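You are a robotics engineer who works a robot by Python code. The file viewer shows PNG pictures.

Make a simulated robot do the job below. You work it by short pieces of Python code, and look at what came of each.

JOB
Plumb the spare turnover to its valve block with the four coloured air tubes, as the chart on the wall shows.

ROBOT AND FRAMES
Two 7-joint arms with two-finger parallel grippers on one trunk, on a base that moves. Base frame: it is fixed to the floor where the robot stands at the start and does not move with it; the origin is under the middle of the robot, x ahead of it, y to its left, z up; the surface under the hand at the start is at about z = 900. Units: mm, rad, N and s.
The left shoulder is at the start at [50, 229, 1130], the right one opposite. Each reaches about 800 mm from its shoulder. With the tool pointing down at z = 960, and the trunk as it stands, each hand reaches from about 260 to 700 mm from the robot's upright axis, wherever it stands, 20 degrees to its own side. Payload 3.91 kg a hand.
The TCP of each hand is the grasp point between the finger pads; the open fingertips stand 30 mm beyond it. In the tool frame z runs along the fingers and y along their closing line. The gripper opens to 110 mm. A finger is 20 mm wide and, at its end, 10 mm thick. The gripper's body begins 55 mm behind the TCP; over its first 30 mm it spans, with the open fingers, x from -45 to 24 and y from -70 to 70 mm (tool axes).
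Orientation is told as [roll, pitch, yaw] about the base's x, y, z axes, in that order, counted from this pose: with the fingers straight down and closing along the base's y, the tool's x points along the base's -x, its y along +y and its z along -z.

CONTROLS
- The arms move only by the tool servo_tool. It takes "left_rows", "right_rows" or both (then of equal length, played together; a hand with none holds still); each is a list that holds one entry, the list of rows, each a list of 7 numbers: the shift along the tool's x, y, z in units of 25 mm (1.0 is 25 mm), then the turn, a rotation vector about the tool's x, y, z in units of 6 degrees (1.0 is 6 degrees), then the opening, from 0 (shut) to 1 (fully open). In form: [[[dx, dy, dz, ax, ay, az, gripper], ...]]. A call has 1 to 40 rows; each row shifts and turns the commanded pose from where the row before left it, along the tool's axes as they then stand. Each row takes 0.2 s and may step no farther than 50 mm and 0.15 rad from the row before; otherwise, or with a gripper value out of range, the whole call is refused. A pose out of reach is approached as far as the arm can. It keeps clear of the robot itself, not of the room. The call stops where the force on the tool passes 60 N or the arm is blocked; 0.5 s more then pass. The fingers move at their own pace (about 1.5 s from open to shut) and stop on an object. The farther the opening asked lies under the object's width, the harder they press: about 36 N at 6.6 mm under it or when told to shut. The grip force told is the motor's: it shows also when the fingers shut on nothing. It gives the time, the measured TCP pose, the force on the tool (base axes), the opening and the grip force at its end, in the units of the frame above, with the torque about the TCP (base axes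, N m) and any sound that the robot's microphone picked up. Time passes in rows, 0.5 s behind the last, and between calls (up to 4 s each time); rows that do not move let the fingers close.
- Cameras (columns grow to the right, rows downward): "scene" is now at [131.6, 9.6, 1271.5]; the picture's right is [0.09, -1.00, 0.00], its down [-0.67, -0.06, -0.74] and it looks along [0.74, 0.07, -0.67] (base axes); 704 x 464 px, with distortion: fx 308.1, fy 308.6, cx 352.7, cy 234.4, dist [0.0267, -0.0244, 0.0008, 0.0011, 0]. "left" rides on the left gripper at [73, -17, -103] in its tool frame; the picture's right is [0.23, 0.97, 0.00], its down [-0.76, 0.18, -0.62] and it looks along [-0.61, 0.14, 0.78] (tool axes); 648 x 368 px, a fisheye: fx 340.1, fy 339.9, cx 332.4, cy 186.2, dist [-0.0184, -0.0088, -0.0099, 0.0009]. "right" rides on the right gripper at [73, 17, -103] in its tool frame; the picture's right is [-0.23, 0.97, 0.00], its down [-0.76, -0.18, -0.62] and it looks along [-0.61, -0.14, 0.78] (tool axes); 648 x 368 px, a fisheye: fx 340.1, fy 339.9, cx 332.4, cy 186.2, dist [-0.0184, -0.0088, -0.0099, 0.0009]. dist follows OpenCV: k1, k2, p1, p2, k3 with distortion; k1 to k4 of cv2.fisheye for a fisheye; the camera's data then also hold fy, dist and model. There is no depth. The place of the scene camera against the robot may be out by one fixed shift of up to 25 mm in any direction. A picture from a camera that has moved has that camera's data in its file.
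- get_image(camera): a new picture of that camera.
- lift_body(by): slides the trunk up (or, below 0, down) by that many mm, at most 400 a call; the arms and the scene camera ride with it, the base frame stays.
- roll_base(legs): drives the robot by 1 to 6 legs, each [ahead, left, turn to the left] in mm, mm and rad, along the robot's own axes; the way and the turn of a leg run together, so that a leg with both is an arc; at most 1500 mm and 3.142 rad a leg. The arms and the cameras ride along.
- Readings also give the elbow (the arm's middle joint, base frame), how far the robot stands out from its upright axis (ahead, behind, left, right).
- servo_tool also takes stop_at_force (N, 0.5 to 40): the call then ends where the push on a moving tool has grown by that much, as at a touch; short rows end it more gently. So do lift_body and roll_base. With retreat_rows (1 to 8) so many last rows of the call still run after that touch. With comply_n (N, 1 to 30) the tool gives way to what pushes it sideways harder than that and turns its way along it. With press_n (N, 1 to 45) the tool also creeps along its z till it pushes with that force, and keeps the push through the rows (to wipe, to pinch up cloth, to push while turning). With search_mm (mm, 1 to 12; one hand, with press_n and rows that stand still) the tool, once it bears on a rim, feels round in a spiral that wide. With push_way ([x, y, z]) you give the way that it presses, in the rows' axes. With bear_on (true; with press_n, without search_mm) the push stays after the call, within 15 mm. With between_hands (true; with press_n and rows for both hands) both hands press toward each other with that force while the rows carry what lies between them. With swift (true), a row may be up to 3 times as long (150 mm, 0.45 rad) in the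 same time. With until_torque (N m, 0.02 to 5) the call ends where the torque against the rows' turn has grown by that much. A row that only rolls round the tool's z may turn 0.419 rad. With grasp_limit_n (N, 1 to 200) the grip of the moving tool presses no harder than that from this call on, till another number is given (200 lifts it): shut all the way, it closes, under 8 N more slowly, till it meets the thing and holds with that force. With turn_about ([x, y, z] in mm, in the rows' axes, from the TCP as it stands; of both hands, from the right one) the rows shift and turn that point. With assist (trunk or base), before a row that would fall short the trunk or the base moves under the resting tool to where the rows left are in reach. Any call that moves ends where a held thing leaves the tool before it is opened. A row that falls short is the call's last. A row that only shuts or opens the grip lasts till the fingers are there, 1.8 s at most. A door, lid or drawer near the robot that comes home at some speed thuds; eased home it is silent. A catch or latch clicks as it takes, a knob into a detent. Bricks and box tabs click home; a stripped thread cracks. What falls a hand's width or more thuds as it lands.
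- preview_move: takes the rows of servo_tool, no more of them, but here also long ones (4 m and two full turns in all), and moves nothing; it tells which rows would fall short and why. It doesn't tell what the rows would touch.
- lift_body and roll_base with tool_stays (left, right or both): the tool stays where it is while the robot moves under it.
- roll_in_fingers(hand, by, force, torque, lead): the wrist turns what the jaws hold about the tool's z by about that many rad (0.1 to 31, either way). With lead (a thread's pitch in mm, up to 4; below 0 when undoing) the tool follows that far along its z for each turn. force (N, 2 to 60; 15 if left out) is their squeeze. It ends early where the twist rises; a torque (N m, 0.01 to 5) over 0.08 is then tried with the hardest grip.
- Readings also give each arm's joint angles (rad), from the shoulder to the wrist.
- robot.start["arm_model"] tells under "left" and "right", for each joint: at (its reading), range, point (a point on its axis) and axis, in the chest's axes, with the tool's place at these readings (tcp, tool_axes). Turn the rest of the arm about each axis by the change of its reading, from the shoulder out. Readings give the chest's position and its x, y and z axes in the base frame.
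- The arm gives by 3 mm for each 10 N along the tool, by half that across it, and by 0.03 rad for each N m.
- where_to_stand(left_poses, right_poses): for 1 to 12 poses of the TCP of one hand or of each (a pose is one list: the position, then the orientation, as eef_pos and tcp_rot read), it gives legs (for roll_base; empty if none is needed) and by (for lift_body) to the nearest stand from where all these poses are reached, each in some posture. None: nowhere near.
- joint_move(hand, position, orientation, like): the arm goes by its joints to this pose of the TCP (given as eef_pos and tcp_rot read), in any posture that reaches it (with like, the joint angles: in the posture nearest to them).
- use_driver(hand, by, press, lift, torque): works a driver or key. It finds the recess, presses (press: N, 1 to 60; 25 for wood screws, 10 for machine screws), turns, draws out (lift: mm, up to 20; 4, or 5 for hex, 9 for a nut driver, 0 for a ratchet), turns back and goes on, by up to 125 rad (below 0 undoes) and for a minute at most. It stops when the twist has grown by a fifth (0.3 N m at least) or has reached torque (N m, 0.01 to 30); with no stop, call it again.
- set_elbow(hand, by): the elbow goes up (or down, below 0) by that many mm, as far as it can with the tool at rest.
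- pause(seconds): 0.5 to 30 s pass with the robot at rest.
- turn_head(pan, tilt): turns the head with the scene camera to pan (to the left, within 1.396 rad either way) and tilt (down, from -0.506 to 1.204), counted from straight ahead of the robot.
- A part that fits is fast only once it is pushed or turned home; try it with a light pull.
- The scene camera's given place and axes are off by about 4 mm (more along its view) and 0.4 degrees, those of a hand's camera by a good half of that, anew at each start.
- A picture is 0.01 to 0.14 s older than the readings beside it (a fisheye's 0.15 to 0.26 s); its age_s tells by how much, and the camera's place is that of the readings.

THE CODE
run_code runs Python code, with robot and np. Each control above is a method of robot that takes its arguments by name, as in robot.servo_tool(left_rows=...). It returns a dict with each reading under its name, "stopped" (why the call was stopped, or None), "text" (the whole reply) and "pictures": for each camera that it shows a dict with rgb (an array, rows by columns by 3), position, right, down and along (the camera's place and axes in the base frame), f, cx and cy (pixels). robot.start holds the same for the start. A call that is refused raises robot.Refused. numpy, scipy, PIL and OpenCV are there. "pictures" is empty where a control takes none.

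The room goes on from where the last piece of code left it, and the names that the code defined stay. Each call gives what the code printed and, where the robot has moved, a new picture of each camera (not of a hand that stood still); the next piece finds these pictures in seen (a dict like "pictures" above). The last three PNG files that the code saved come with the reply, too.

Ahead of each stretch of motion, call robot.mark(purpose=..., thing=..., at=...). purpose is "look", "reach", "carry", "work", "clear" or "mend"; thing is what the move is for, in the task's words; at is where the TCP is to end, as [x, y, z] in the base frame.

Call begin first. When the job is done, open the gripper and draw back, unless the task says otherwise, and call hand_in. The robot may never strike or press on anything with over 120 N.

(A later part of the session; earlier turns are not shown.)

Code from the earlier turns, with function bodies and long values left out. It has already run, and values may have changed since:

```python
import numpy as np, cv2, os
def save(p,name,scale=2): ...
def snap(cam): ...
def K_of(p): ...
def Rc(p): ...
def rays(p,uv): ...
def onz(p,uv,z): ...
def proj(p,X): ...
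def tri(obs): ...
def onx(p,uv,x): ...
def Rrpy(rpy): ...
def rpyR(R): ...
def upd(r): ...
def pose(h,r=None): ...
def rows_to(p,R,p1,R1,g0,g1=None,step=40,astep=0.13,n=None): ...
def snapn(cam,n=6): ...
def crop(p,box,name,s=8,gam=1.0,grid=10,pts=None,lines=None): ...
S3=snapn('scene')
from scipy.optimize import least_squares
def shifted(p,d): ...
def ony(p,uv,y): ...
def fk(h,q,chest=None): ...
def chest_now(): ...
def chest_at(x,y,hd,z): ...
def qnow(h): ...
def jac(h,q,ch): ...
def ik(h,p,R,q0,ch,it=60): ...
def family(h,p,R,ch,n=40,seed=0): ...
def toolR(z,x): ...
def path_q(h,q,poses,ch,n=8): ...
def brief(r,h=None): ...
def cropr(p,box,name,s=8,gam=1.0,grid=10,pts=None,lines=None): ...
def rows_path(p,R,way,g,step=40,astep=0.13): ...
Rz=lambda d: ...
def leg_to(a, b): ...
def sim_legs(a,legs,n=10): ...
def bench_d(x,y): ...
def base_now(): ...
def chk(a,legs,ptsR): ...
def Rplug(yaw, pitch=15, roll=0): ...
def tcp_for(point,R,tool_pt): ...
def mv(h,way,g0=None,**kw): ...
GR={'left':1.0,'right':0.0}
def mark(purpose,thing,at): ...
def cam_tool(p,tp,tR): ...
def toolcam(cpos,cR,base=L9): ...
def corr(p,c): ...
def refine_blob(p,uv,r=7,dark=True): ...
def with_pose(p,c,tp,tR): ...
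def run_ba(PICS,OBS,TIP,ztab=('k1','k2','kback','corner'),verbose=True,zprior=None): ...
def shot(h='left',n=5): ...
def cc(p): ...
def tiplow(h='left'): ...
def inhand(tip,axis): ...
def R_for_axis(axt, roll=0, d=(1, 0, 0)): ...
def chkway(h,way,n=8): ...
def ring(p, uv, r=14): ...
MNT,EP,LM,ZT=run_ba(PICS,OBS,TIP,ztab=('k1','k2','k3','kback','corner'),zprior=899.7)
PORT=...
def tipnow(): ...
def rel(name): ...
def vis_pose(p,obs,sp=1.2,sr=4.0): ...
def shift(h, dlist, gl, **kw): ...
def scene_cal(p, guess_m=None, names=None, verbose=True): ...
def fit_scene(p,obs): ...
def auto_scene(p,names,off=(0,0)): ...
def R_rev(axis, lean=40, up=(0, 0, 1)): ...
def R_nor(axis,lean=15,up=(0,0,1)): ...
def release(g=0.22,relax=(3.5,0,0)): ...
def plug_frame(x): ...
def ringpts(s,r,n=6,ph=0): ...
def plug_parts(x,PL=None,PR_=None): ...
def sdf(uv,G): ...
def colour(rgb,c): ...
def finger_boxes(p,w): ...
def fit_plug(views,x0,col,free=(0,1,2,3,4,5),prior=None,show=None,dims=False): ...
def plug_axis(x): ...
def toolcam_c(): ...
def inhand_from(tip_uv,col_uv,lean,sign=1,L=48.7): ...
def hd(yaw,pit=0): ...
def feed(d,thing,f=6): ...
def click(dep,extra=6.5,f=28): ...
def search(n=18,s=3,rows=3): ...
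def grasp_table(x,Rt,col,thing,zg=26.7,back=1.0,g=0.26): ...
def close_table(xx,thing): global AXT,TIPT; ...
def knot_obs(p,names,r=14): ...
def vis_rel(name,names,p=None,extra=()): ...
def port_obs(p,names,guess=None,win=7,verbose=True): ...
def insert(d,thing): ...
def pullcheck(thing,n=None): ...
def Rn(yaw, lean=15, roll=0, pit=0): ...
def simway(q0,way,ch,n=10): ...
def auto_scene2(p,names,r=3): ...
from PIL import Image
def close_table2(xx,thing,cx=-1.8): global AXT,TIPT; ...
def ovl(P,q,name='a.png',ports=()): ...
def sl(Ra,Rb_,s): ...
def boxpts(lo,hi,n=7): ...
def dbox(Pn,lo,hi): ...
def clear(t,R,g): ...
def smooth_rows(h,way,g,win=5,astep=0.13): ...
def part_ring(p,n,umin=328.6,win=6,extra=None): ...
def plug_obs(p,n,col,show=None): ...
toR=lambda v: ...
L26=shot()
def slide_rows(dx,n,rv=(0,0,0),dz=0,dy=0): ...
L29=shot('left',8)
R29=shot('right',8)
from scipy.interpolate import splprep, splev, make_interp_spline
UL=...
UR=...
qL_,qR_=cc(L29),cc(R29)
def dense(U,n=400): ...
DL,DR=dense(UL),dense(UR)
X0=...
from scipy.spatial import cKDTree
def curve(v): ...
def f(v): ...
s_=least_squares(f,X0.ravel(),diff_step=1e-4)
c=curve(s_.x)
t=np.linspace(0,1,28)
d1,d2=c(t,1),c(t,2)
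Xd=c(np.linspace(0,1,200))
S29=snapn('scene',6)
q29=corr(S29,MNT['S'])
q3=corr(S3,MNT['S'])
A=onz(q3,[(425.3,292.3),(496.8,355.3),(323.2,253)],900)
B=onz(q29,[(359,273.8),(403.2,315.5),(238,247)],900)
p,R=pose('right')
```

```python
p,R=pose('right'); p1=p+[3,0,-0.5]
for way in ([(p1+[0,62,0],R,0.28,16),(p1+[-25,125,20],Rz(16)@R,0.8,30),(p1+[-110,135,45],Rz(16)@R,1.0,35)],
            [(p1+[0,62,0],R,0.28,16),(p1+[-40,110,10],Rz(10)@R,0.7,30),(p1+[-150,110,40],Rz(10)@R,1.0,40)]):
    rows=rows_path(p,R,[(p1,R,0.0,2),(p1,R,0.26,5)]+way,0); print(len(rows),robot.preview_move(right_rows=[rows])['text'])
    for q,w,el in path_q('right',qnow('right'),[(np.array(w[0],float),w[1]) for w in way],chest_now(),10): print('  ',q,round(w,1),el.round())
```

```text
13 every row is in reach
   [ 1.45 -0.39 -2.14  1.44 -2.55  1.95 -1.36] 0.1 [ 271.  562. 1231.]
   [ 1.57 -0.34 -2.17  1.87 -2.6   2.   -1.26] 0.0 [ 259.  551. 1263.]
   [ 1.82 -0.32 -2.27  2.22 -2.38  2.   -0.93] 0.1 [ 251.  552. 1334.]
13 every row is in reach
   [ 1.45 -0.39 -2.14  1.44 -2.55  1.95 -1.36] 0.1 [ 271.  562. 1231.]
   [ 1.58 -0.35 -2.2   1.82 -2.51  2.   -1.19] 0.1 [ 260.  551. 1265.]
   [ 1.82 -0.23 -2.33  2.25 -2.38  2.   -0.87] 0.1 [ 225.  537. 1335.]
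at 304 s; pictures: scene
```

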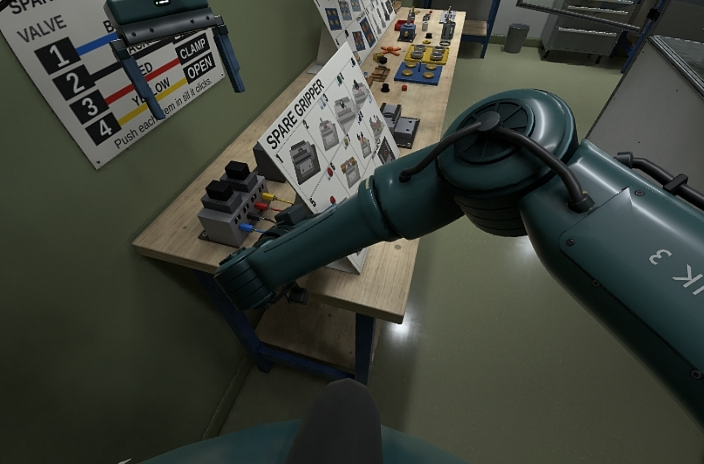

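```python
p,R=pose('right'); p1=p+[2.5,0,-0.6]
mark('clear','stand-up sheet, back in its place',p1+[-18,100,8])
rows=rows_path(p,R,[(p1,R,0.0,2)],0)+[[0,0,0,0,0,0,0.26]]
r=upd(robot.servo_tool(right_rows=[rows])); GR['right']=0.26; brief(r,'right')
p1,R=pose('right')
r=mv('right',[(p1+[0,64,0],R,0.28,16),(p1+[-18,100,8],Rz(10)@R,1.0,13)])
S30=snapn('scene',6); q30=corr(S30,MNT['S']); crop(S30,(180,40,440,330),'a.png',4,0.8,grid=20)
L30=shot('left',6); crop(L30,(0,0,400,230),'l.png',3.4,0.8,grid=0)
R30=snapn('right',4); Image.fromarray(R30['rgb']).rotate(180).resize((1296,736),Image.LANCZOS).save('c.png')
```

```text
right pos [473.8, 429.3, 1022.0] rot [-1.037, -0.95, -0.624] F [0.5, 0.1, 0.4] T [0.02, 0.02, -0.03] w 28.8 gf 0.1
   q [1.546, -0.386, -2.239, 1.318, -2.456, 1.733, -1.367] elbow [267.7, 557.6, 1255.9]
t 304.9 stopped None | right joints allow a turn about the tool's z of: [4.538, -1.571] | robot x, y, heading: [295.8, 902.6, -1.371] | stands out: [643.0, 295.0, 447.0, 295.0] | chest position: [300.0, 901.7, 1274.3]
right pos [455.6, 528.5, 1030.3] rot [-1.037, -0.951, -0.446] F [0.0, -0.2, 0.6] T [-0.01, -0.01, 0.0] w 109.7 gf 0.1
   q [1.55, -0.368, -2.196, 1.717, -2.543, 1.95, -1.25] elbow [262.1, 553.9, 1257.2]
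t 306.9 stopped None | right joints allow a turn about the tool's z of: [4.363, -1.745] | robot x, y, heading: [295.8, 902.6, -1.371] | stands out: [643.0, 295.0, 448.0, 295.0] | chest position: [298.8, 902.4, 1276.8]
at 307 s; pictures: scene, right, a.png, l.png, c.png
```

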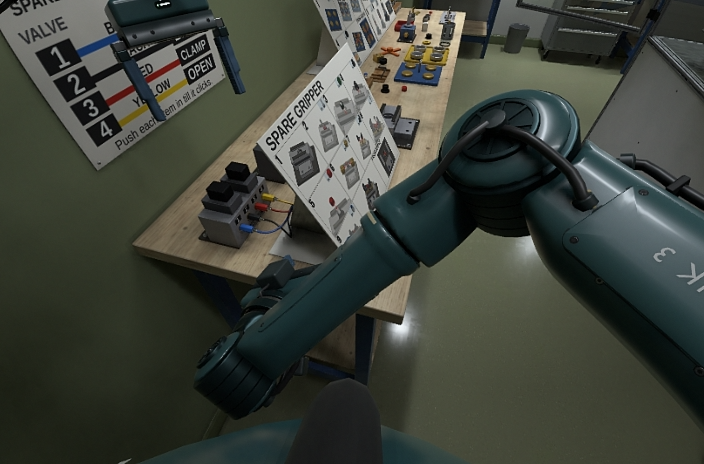

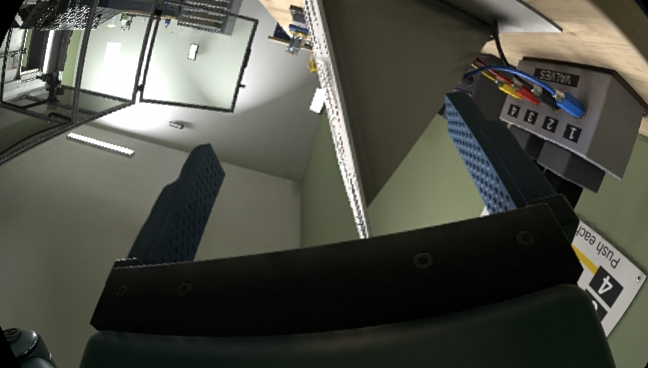

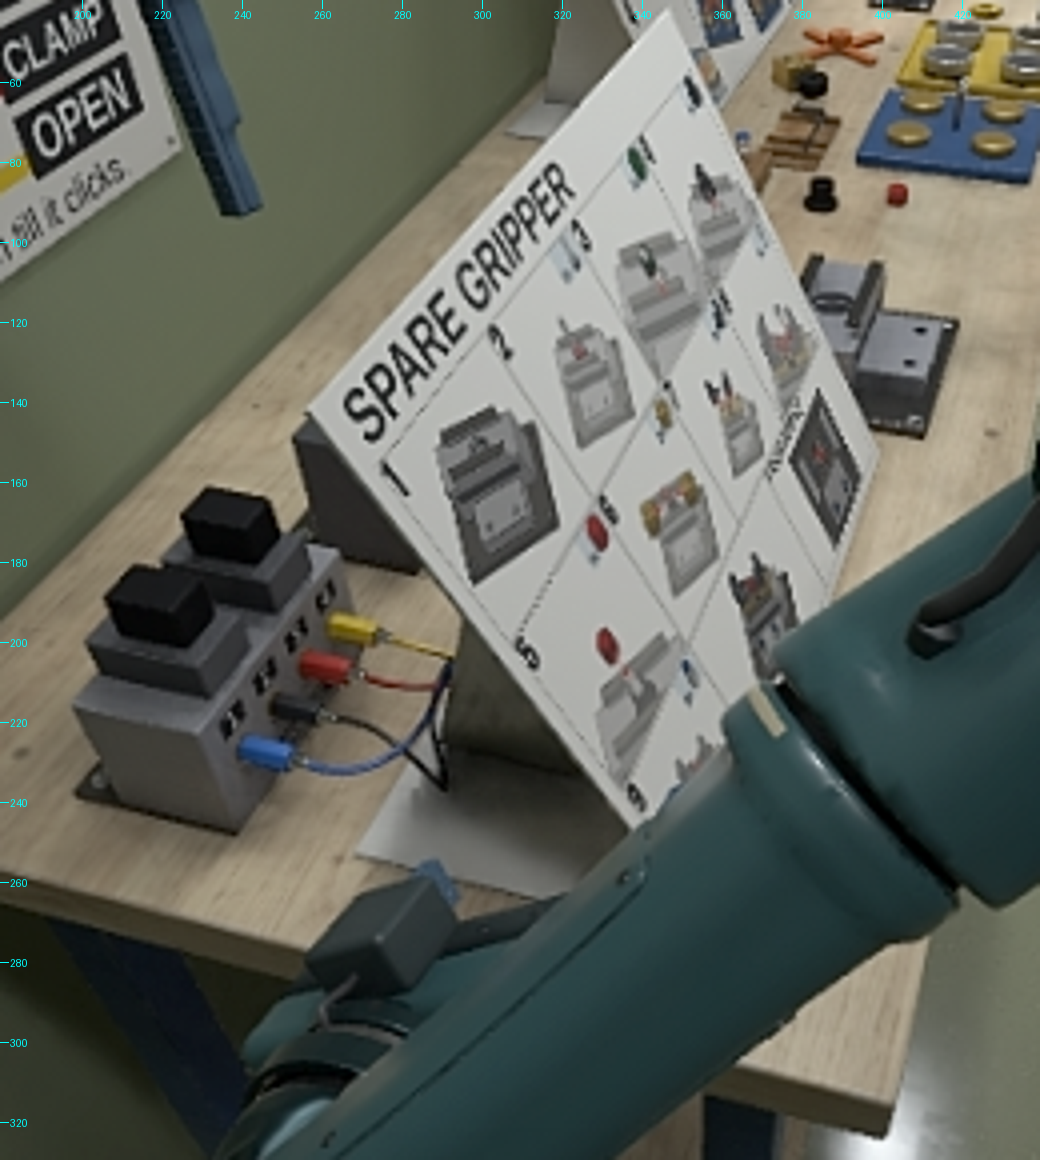

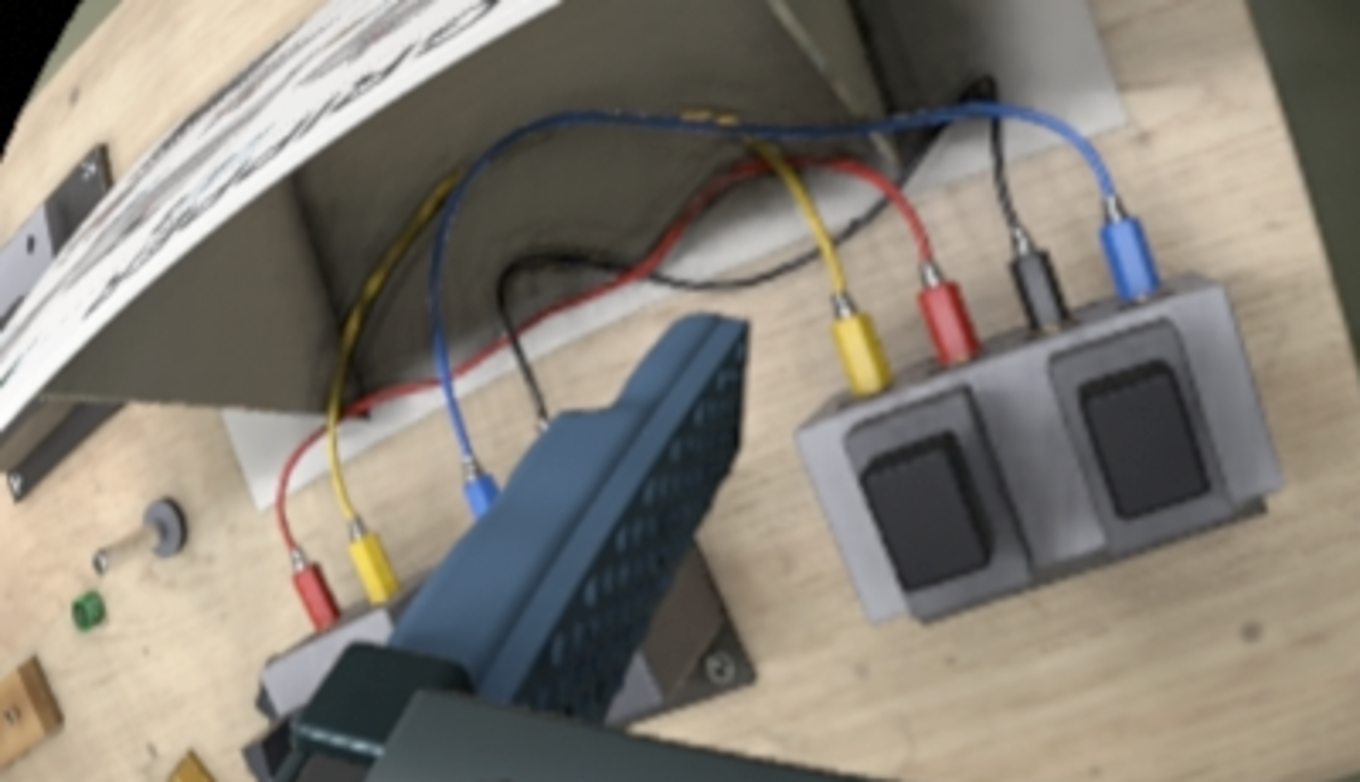

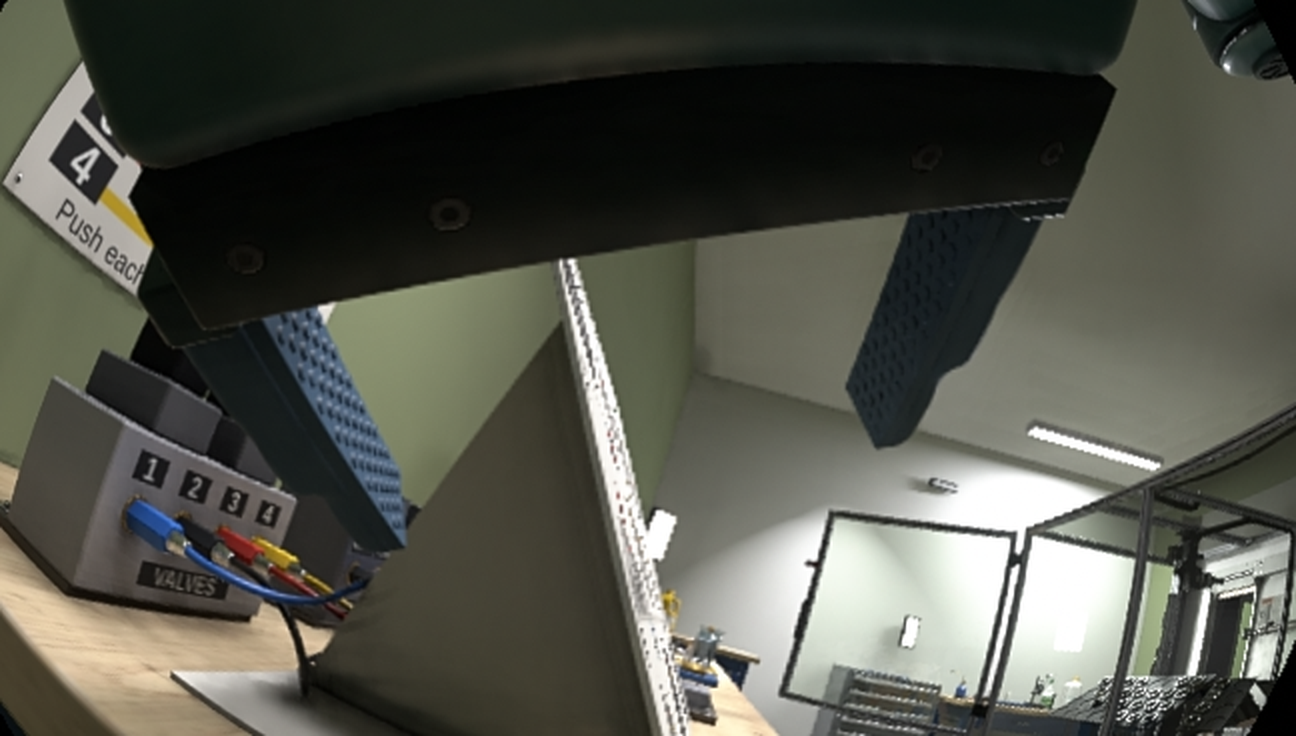

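```python
S30=snapn('scene',10); crop(S30,(250,195,310,250),'a.png',16,0.8,grid=5)
crop(L30,(235,5,325,100),'l.png',10,0.6,grid=10)
R30=shot('right',8); crop(R30,(460,0,560,110),'c.png',9,0.6,grid=10)
B=onz(q30,[(268.3,253.5),(238,247.6)],901); A=onz(q3,[(336.2,255.3),(323.2,253)],901); print('rear corner shift',(B-A)[0]-(B-A)[1])
```

```text
rear corner shift [-40.21   3.1    0.  ]
at 307 s; pictures: a.png, l.png, c.png
```

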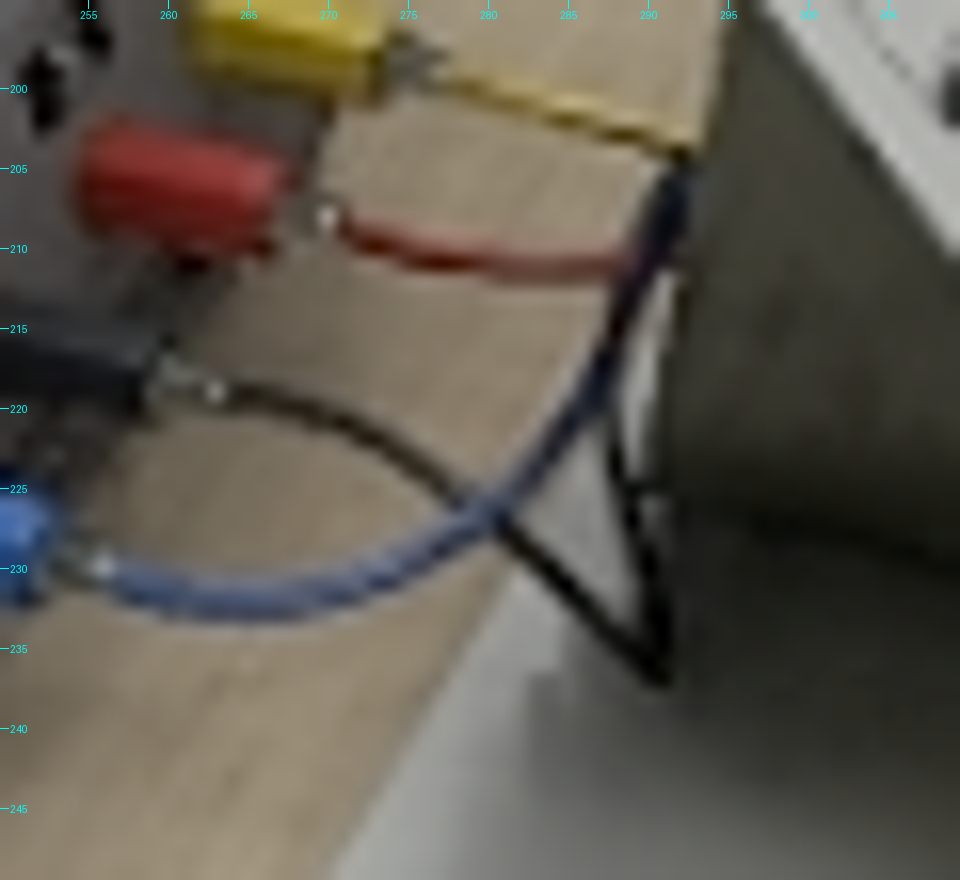

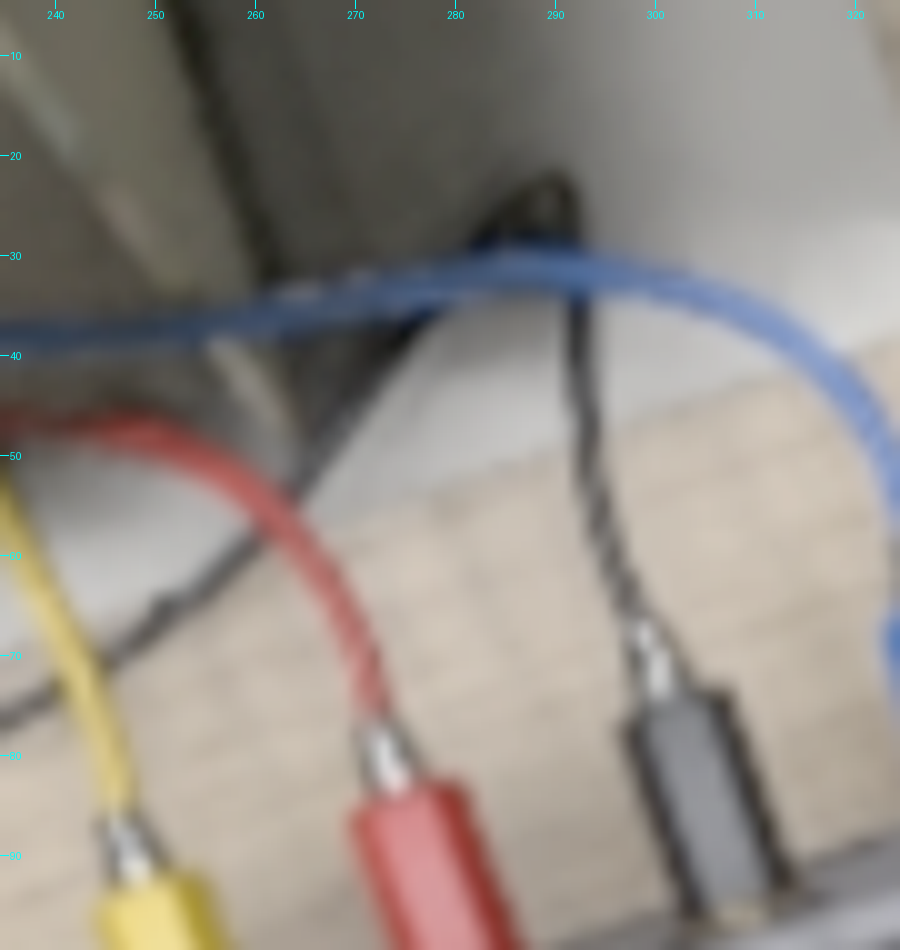

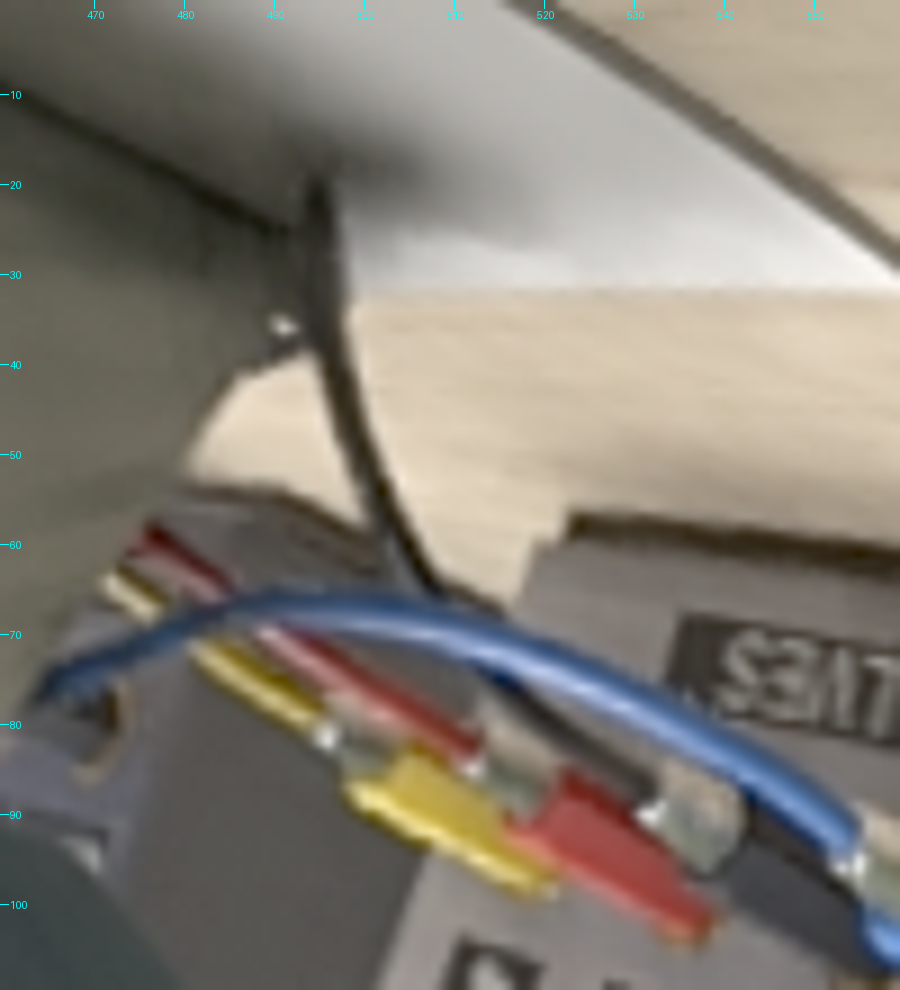

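```python
US=np.array([(263.5,219),(268,219.8),(272,221.7),(276,224.3),(280,227.3),(284,231),(288,234.7),(290.5,236.3),(290.7,234),(290.2,231),(289.2,227),(288,223.5),(287.4,220)],float)
qS=q30; off=np.array([263,218.9])-proj(qS,[[623.5,401.7,945]])[0]; print('scene offset',off); US2=US-off; DS=dense(US2)
def f3(v,wc):
    c=curve(v); t=np.linspace(0,1,60); Xc=c(t); X=v.reshape(-1,3); Xd=c(np.linspace(0,1,500)); seg=np.linalg.norm(np.diff(X,axis=0),axis=1)
    a=cKDTree(DL).query(proj(qL_,Xc))[0]; b=cKDTree(DR).query(proj(qR_,Xc))[0]; s3=cKDTree(DS).query(proj(qS,Xc[:48]))[0]
    a2=cKDTree(proj(qL_,Xd)).query(UL[1:-3])[0]; b2=cKDTree(proj(qR_,Xd)).query(UR[:-2])[0]; s2=cKDTree(proj(qS,Xd)).query(US2)[0]
    d1,d2=c(t,1),c(t,2); k=np.linalg.norm(np.cross(d1,d2),axis=1)/np.linalg.norm(d1,axis=1)**3
    return np.r_[a*0.7,b*0.5,s3*0.7,a2*1.5,b2,s2*1.5,k*wc,np.diff(seg)*0.3,np.minimum(Xc[:,2]-903.5,0),(X[0]-X0[0])*0.3]
for wc in (3,12,30):
    s2_=least_squares(f3,s_.x,args=(wc,),diff_step=1e-4); c=curve(s2_.x); t=np.linspace(0,1,28); d1,d2=c(t,1),c(t,2); Xd=c(np.linspace(0,1,500))
    print(wc,'min radius',(np.linalg.norm(d1,axis=1)**3/np.linalg.norm(np.cross(d1,d2),axis=1)).min().round(1),'px err',[cKDTree(proj(q_,Xd)).query(U_)[0].max().round(2) for q_,U_ in ((qL_,UL[1:-3]),(qR_,UR[:-2]),(qS,US2))])
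print(s2_.x.reshape(-1,3).round(1))
crop(S30,(250,195,310,250),'a.png',12,0.8,grid=5,lines=[proj(qS,Xd)+off])
```

```text
scene offset [-1.85  3.03]
3 min radius 8.5 px err [np.float64(1.03), np.float64(0.79), np.float64(0.46)]
12 min radius 9.1 px err [np.float64(1.06), np.float64(0.86), np.float64(0.48)]
30 min radius 10.6 px err [np.float64(1.13), np.float64(0.93), np.float64(0.54)]
[[623.7 401.2 944.9]
 [609.  399.8 942.1]
 [596.5 401.6 939.2]
 [584.9 404.7 935. ]
 [573.1 407.8 927.2]
 [565.6 405.  912.5]
 [571.4 390.8 903.5]
 [582.2 375.3 904.1]
 [593.1 360.3 905.1]
 [601.7 342.4 905.1]]
at 307 s; pictures: a.png
```

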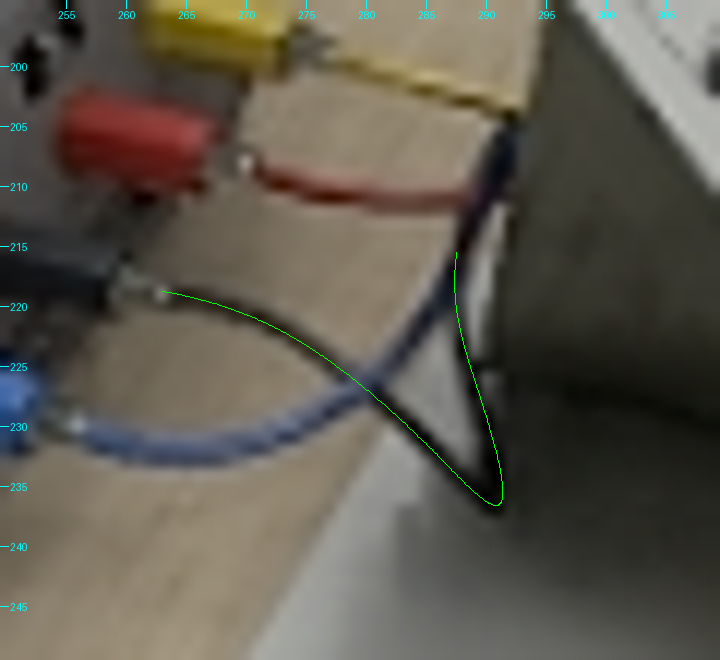

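```python
p,R=pose('right'); tg=p+[-150,15,40]
mark('clear','stand-up sheet, back in its place',tg)
r=mv('right',[(p+[-50,14,12],R,1.0,30),(tg,R,1.0,35)])
S31=snapn('scene',6); save(S31,'a.png',2.0)
L31=shot('left',6); crop(L31,(0,0,400,230),'l.png',3.4,0.8,grid=0)
D=np.abs(L31['rgb'].astype(float)-L26['rgb']).mean(2)
for n in ('1','2','3','4','TURN','OPEN','CLAMP'):
    u,v=proj(cc(L26),[PORT[n]-[14,0,0]])[0].round().astype(int)
    A_=cv2.cvtColor(L26['rgb'][v-14:v+14,u-12:u+12],cv2.COLOR_RGB2GRAY).astype(np.float32); B_=cv2.cvtColor(L31['rgb'][v-14:v+14,u-12:u+12],cv2.COLOR_RGB2GRAY).astype(np.float32)
    print(n,'plug shift px',np.round(cv2.phaseCorrelate(A_,B_)[0],2))
```

```text
right pos [305.4, 545.6, 1072.5] rot [-1.036, -0.954, -0.449] F [0.0, 0.2, 0.4] T [-0.04, 0.01, -0.01] w 109.7 gf 0.1
   q [1.855, -0.216, -2.351, 2.328, -2.356, 2.009, -0.81] elbow [220.0, 539.2, 1348.6]
t 308.3 stopped None | right joints allow a turn about the tool's z of: [3.84, -0.873] | robot x, y, heading: [295.8, 902.6, -1.371] | stands out: [643.0, 295.0, 448.0, 295.0] | chest position: [298.6, 902.5, 1277.2]
1 plug shift px [-0.57 -0.32]
2 plug shift px [0.1 0.1]
3 plug shift px [ 0.11 -0.02]
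4 plug shift px [-0.06 -0.05]
TURN plug shift px [-0.17 -0.07]
OPEN plug shift px [-0.05  0.03]
CLAMP plug shift px [0.24 0.24]
at 308 s; pictures: scene, right, a.png, l.png
```

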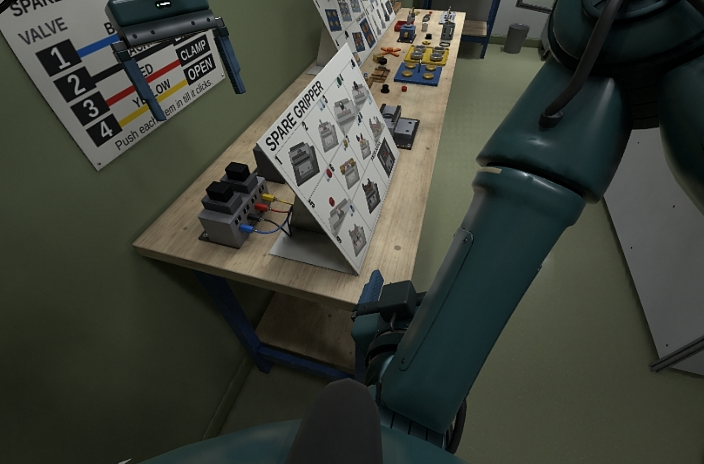

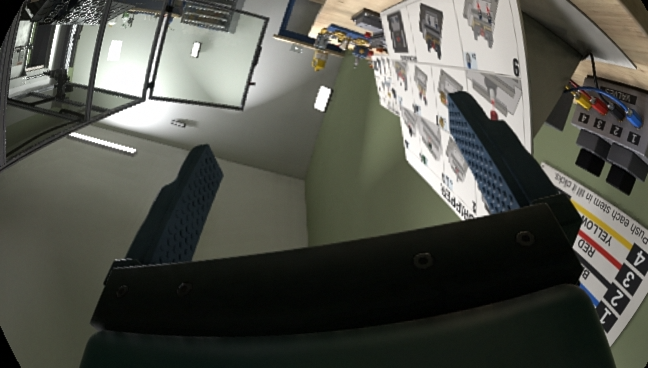

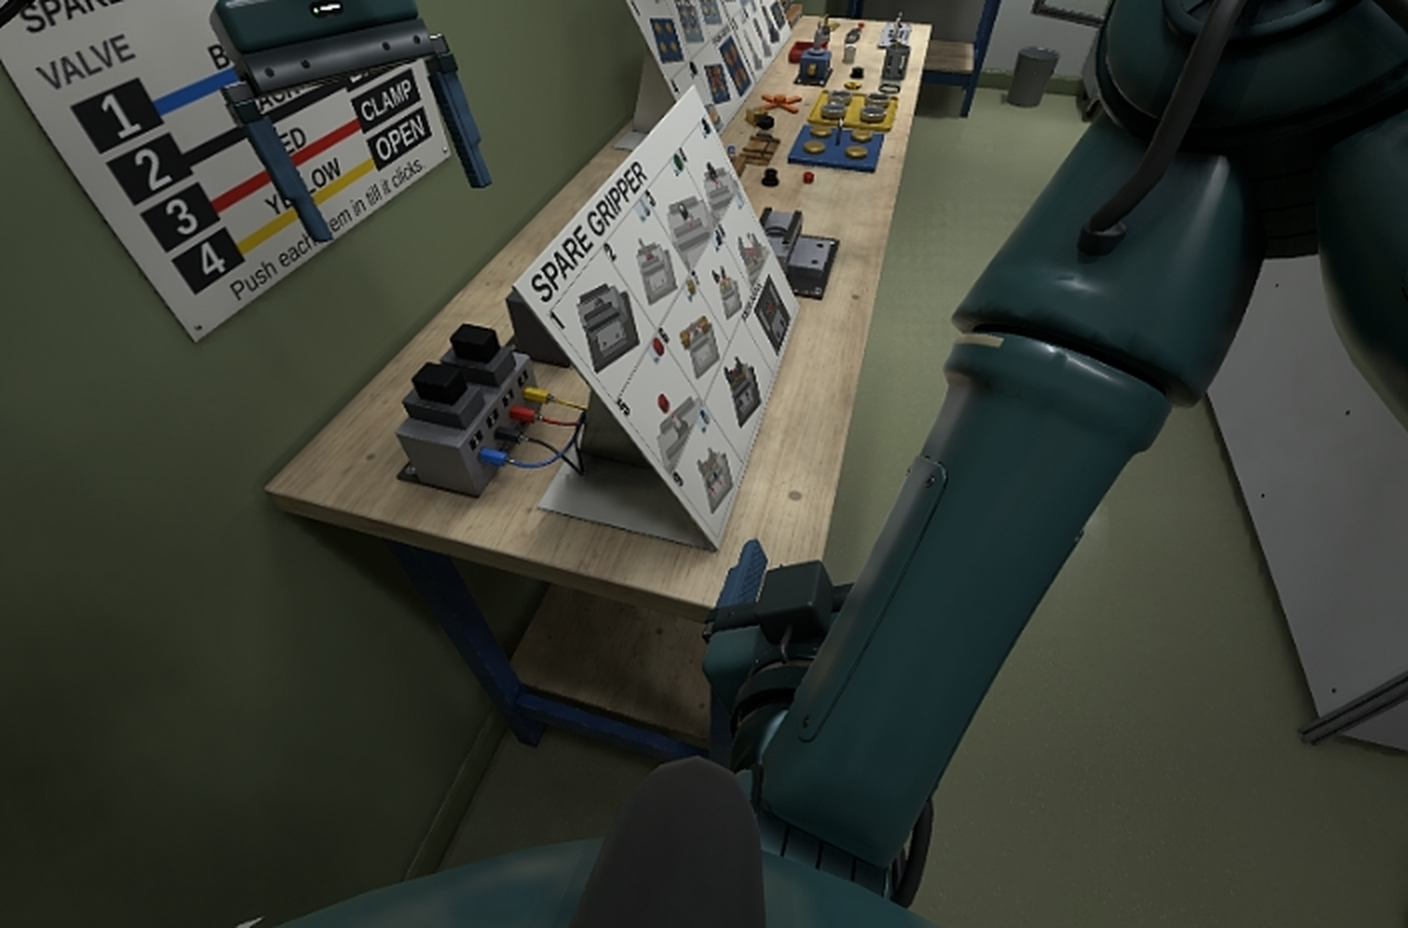

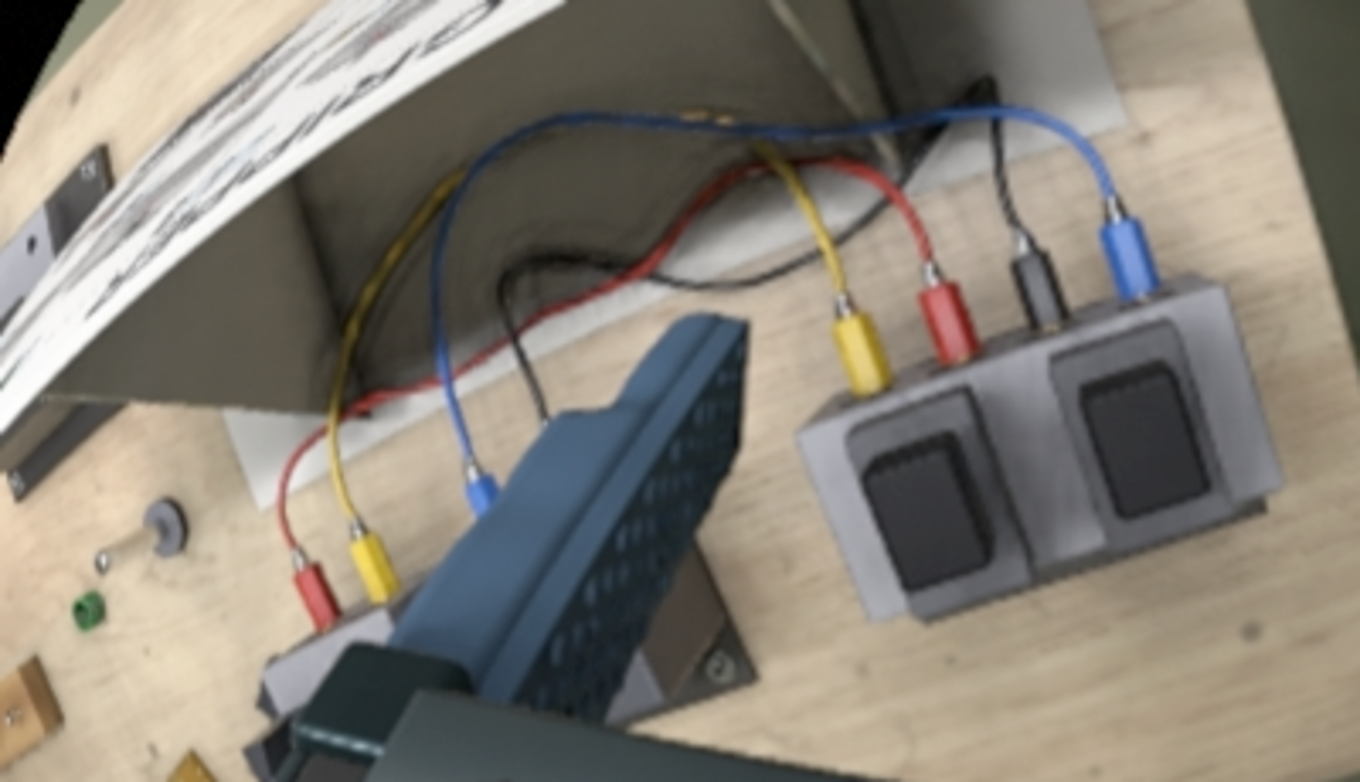

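Request:
hand_in()

```text
Handed in.
```

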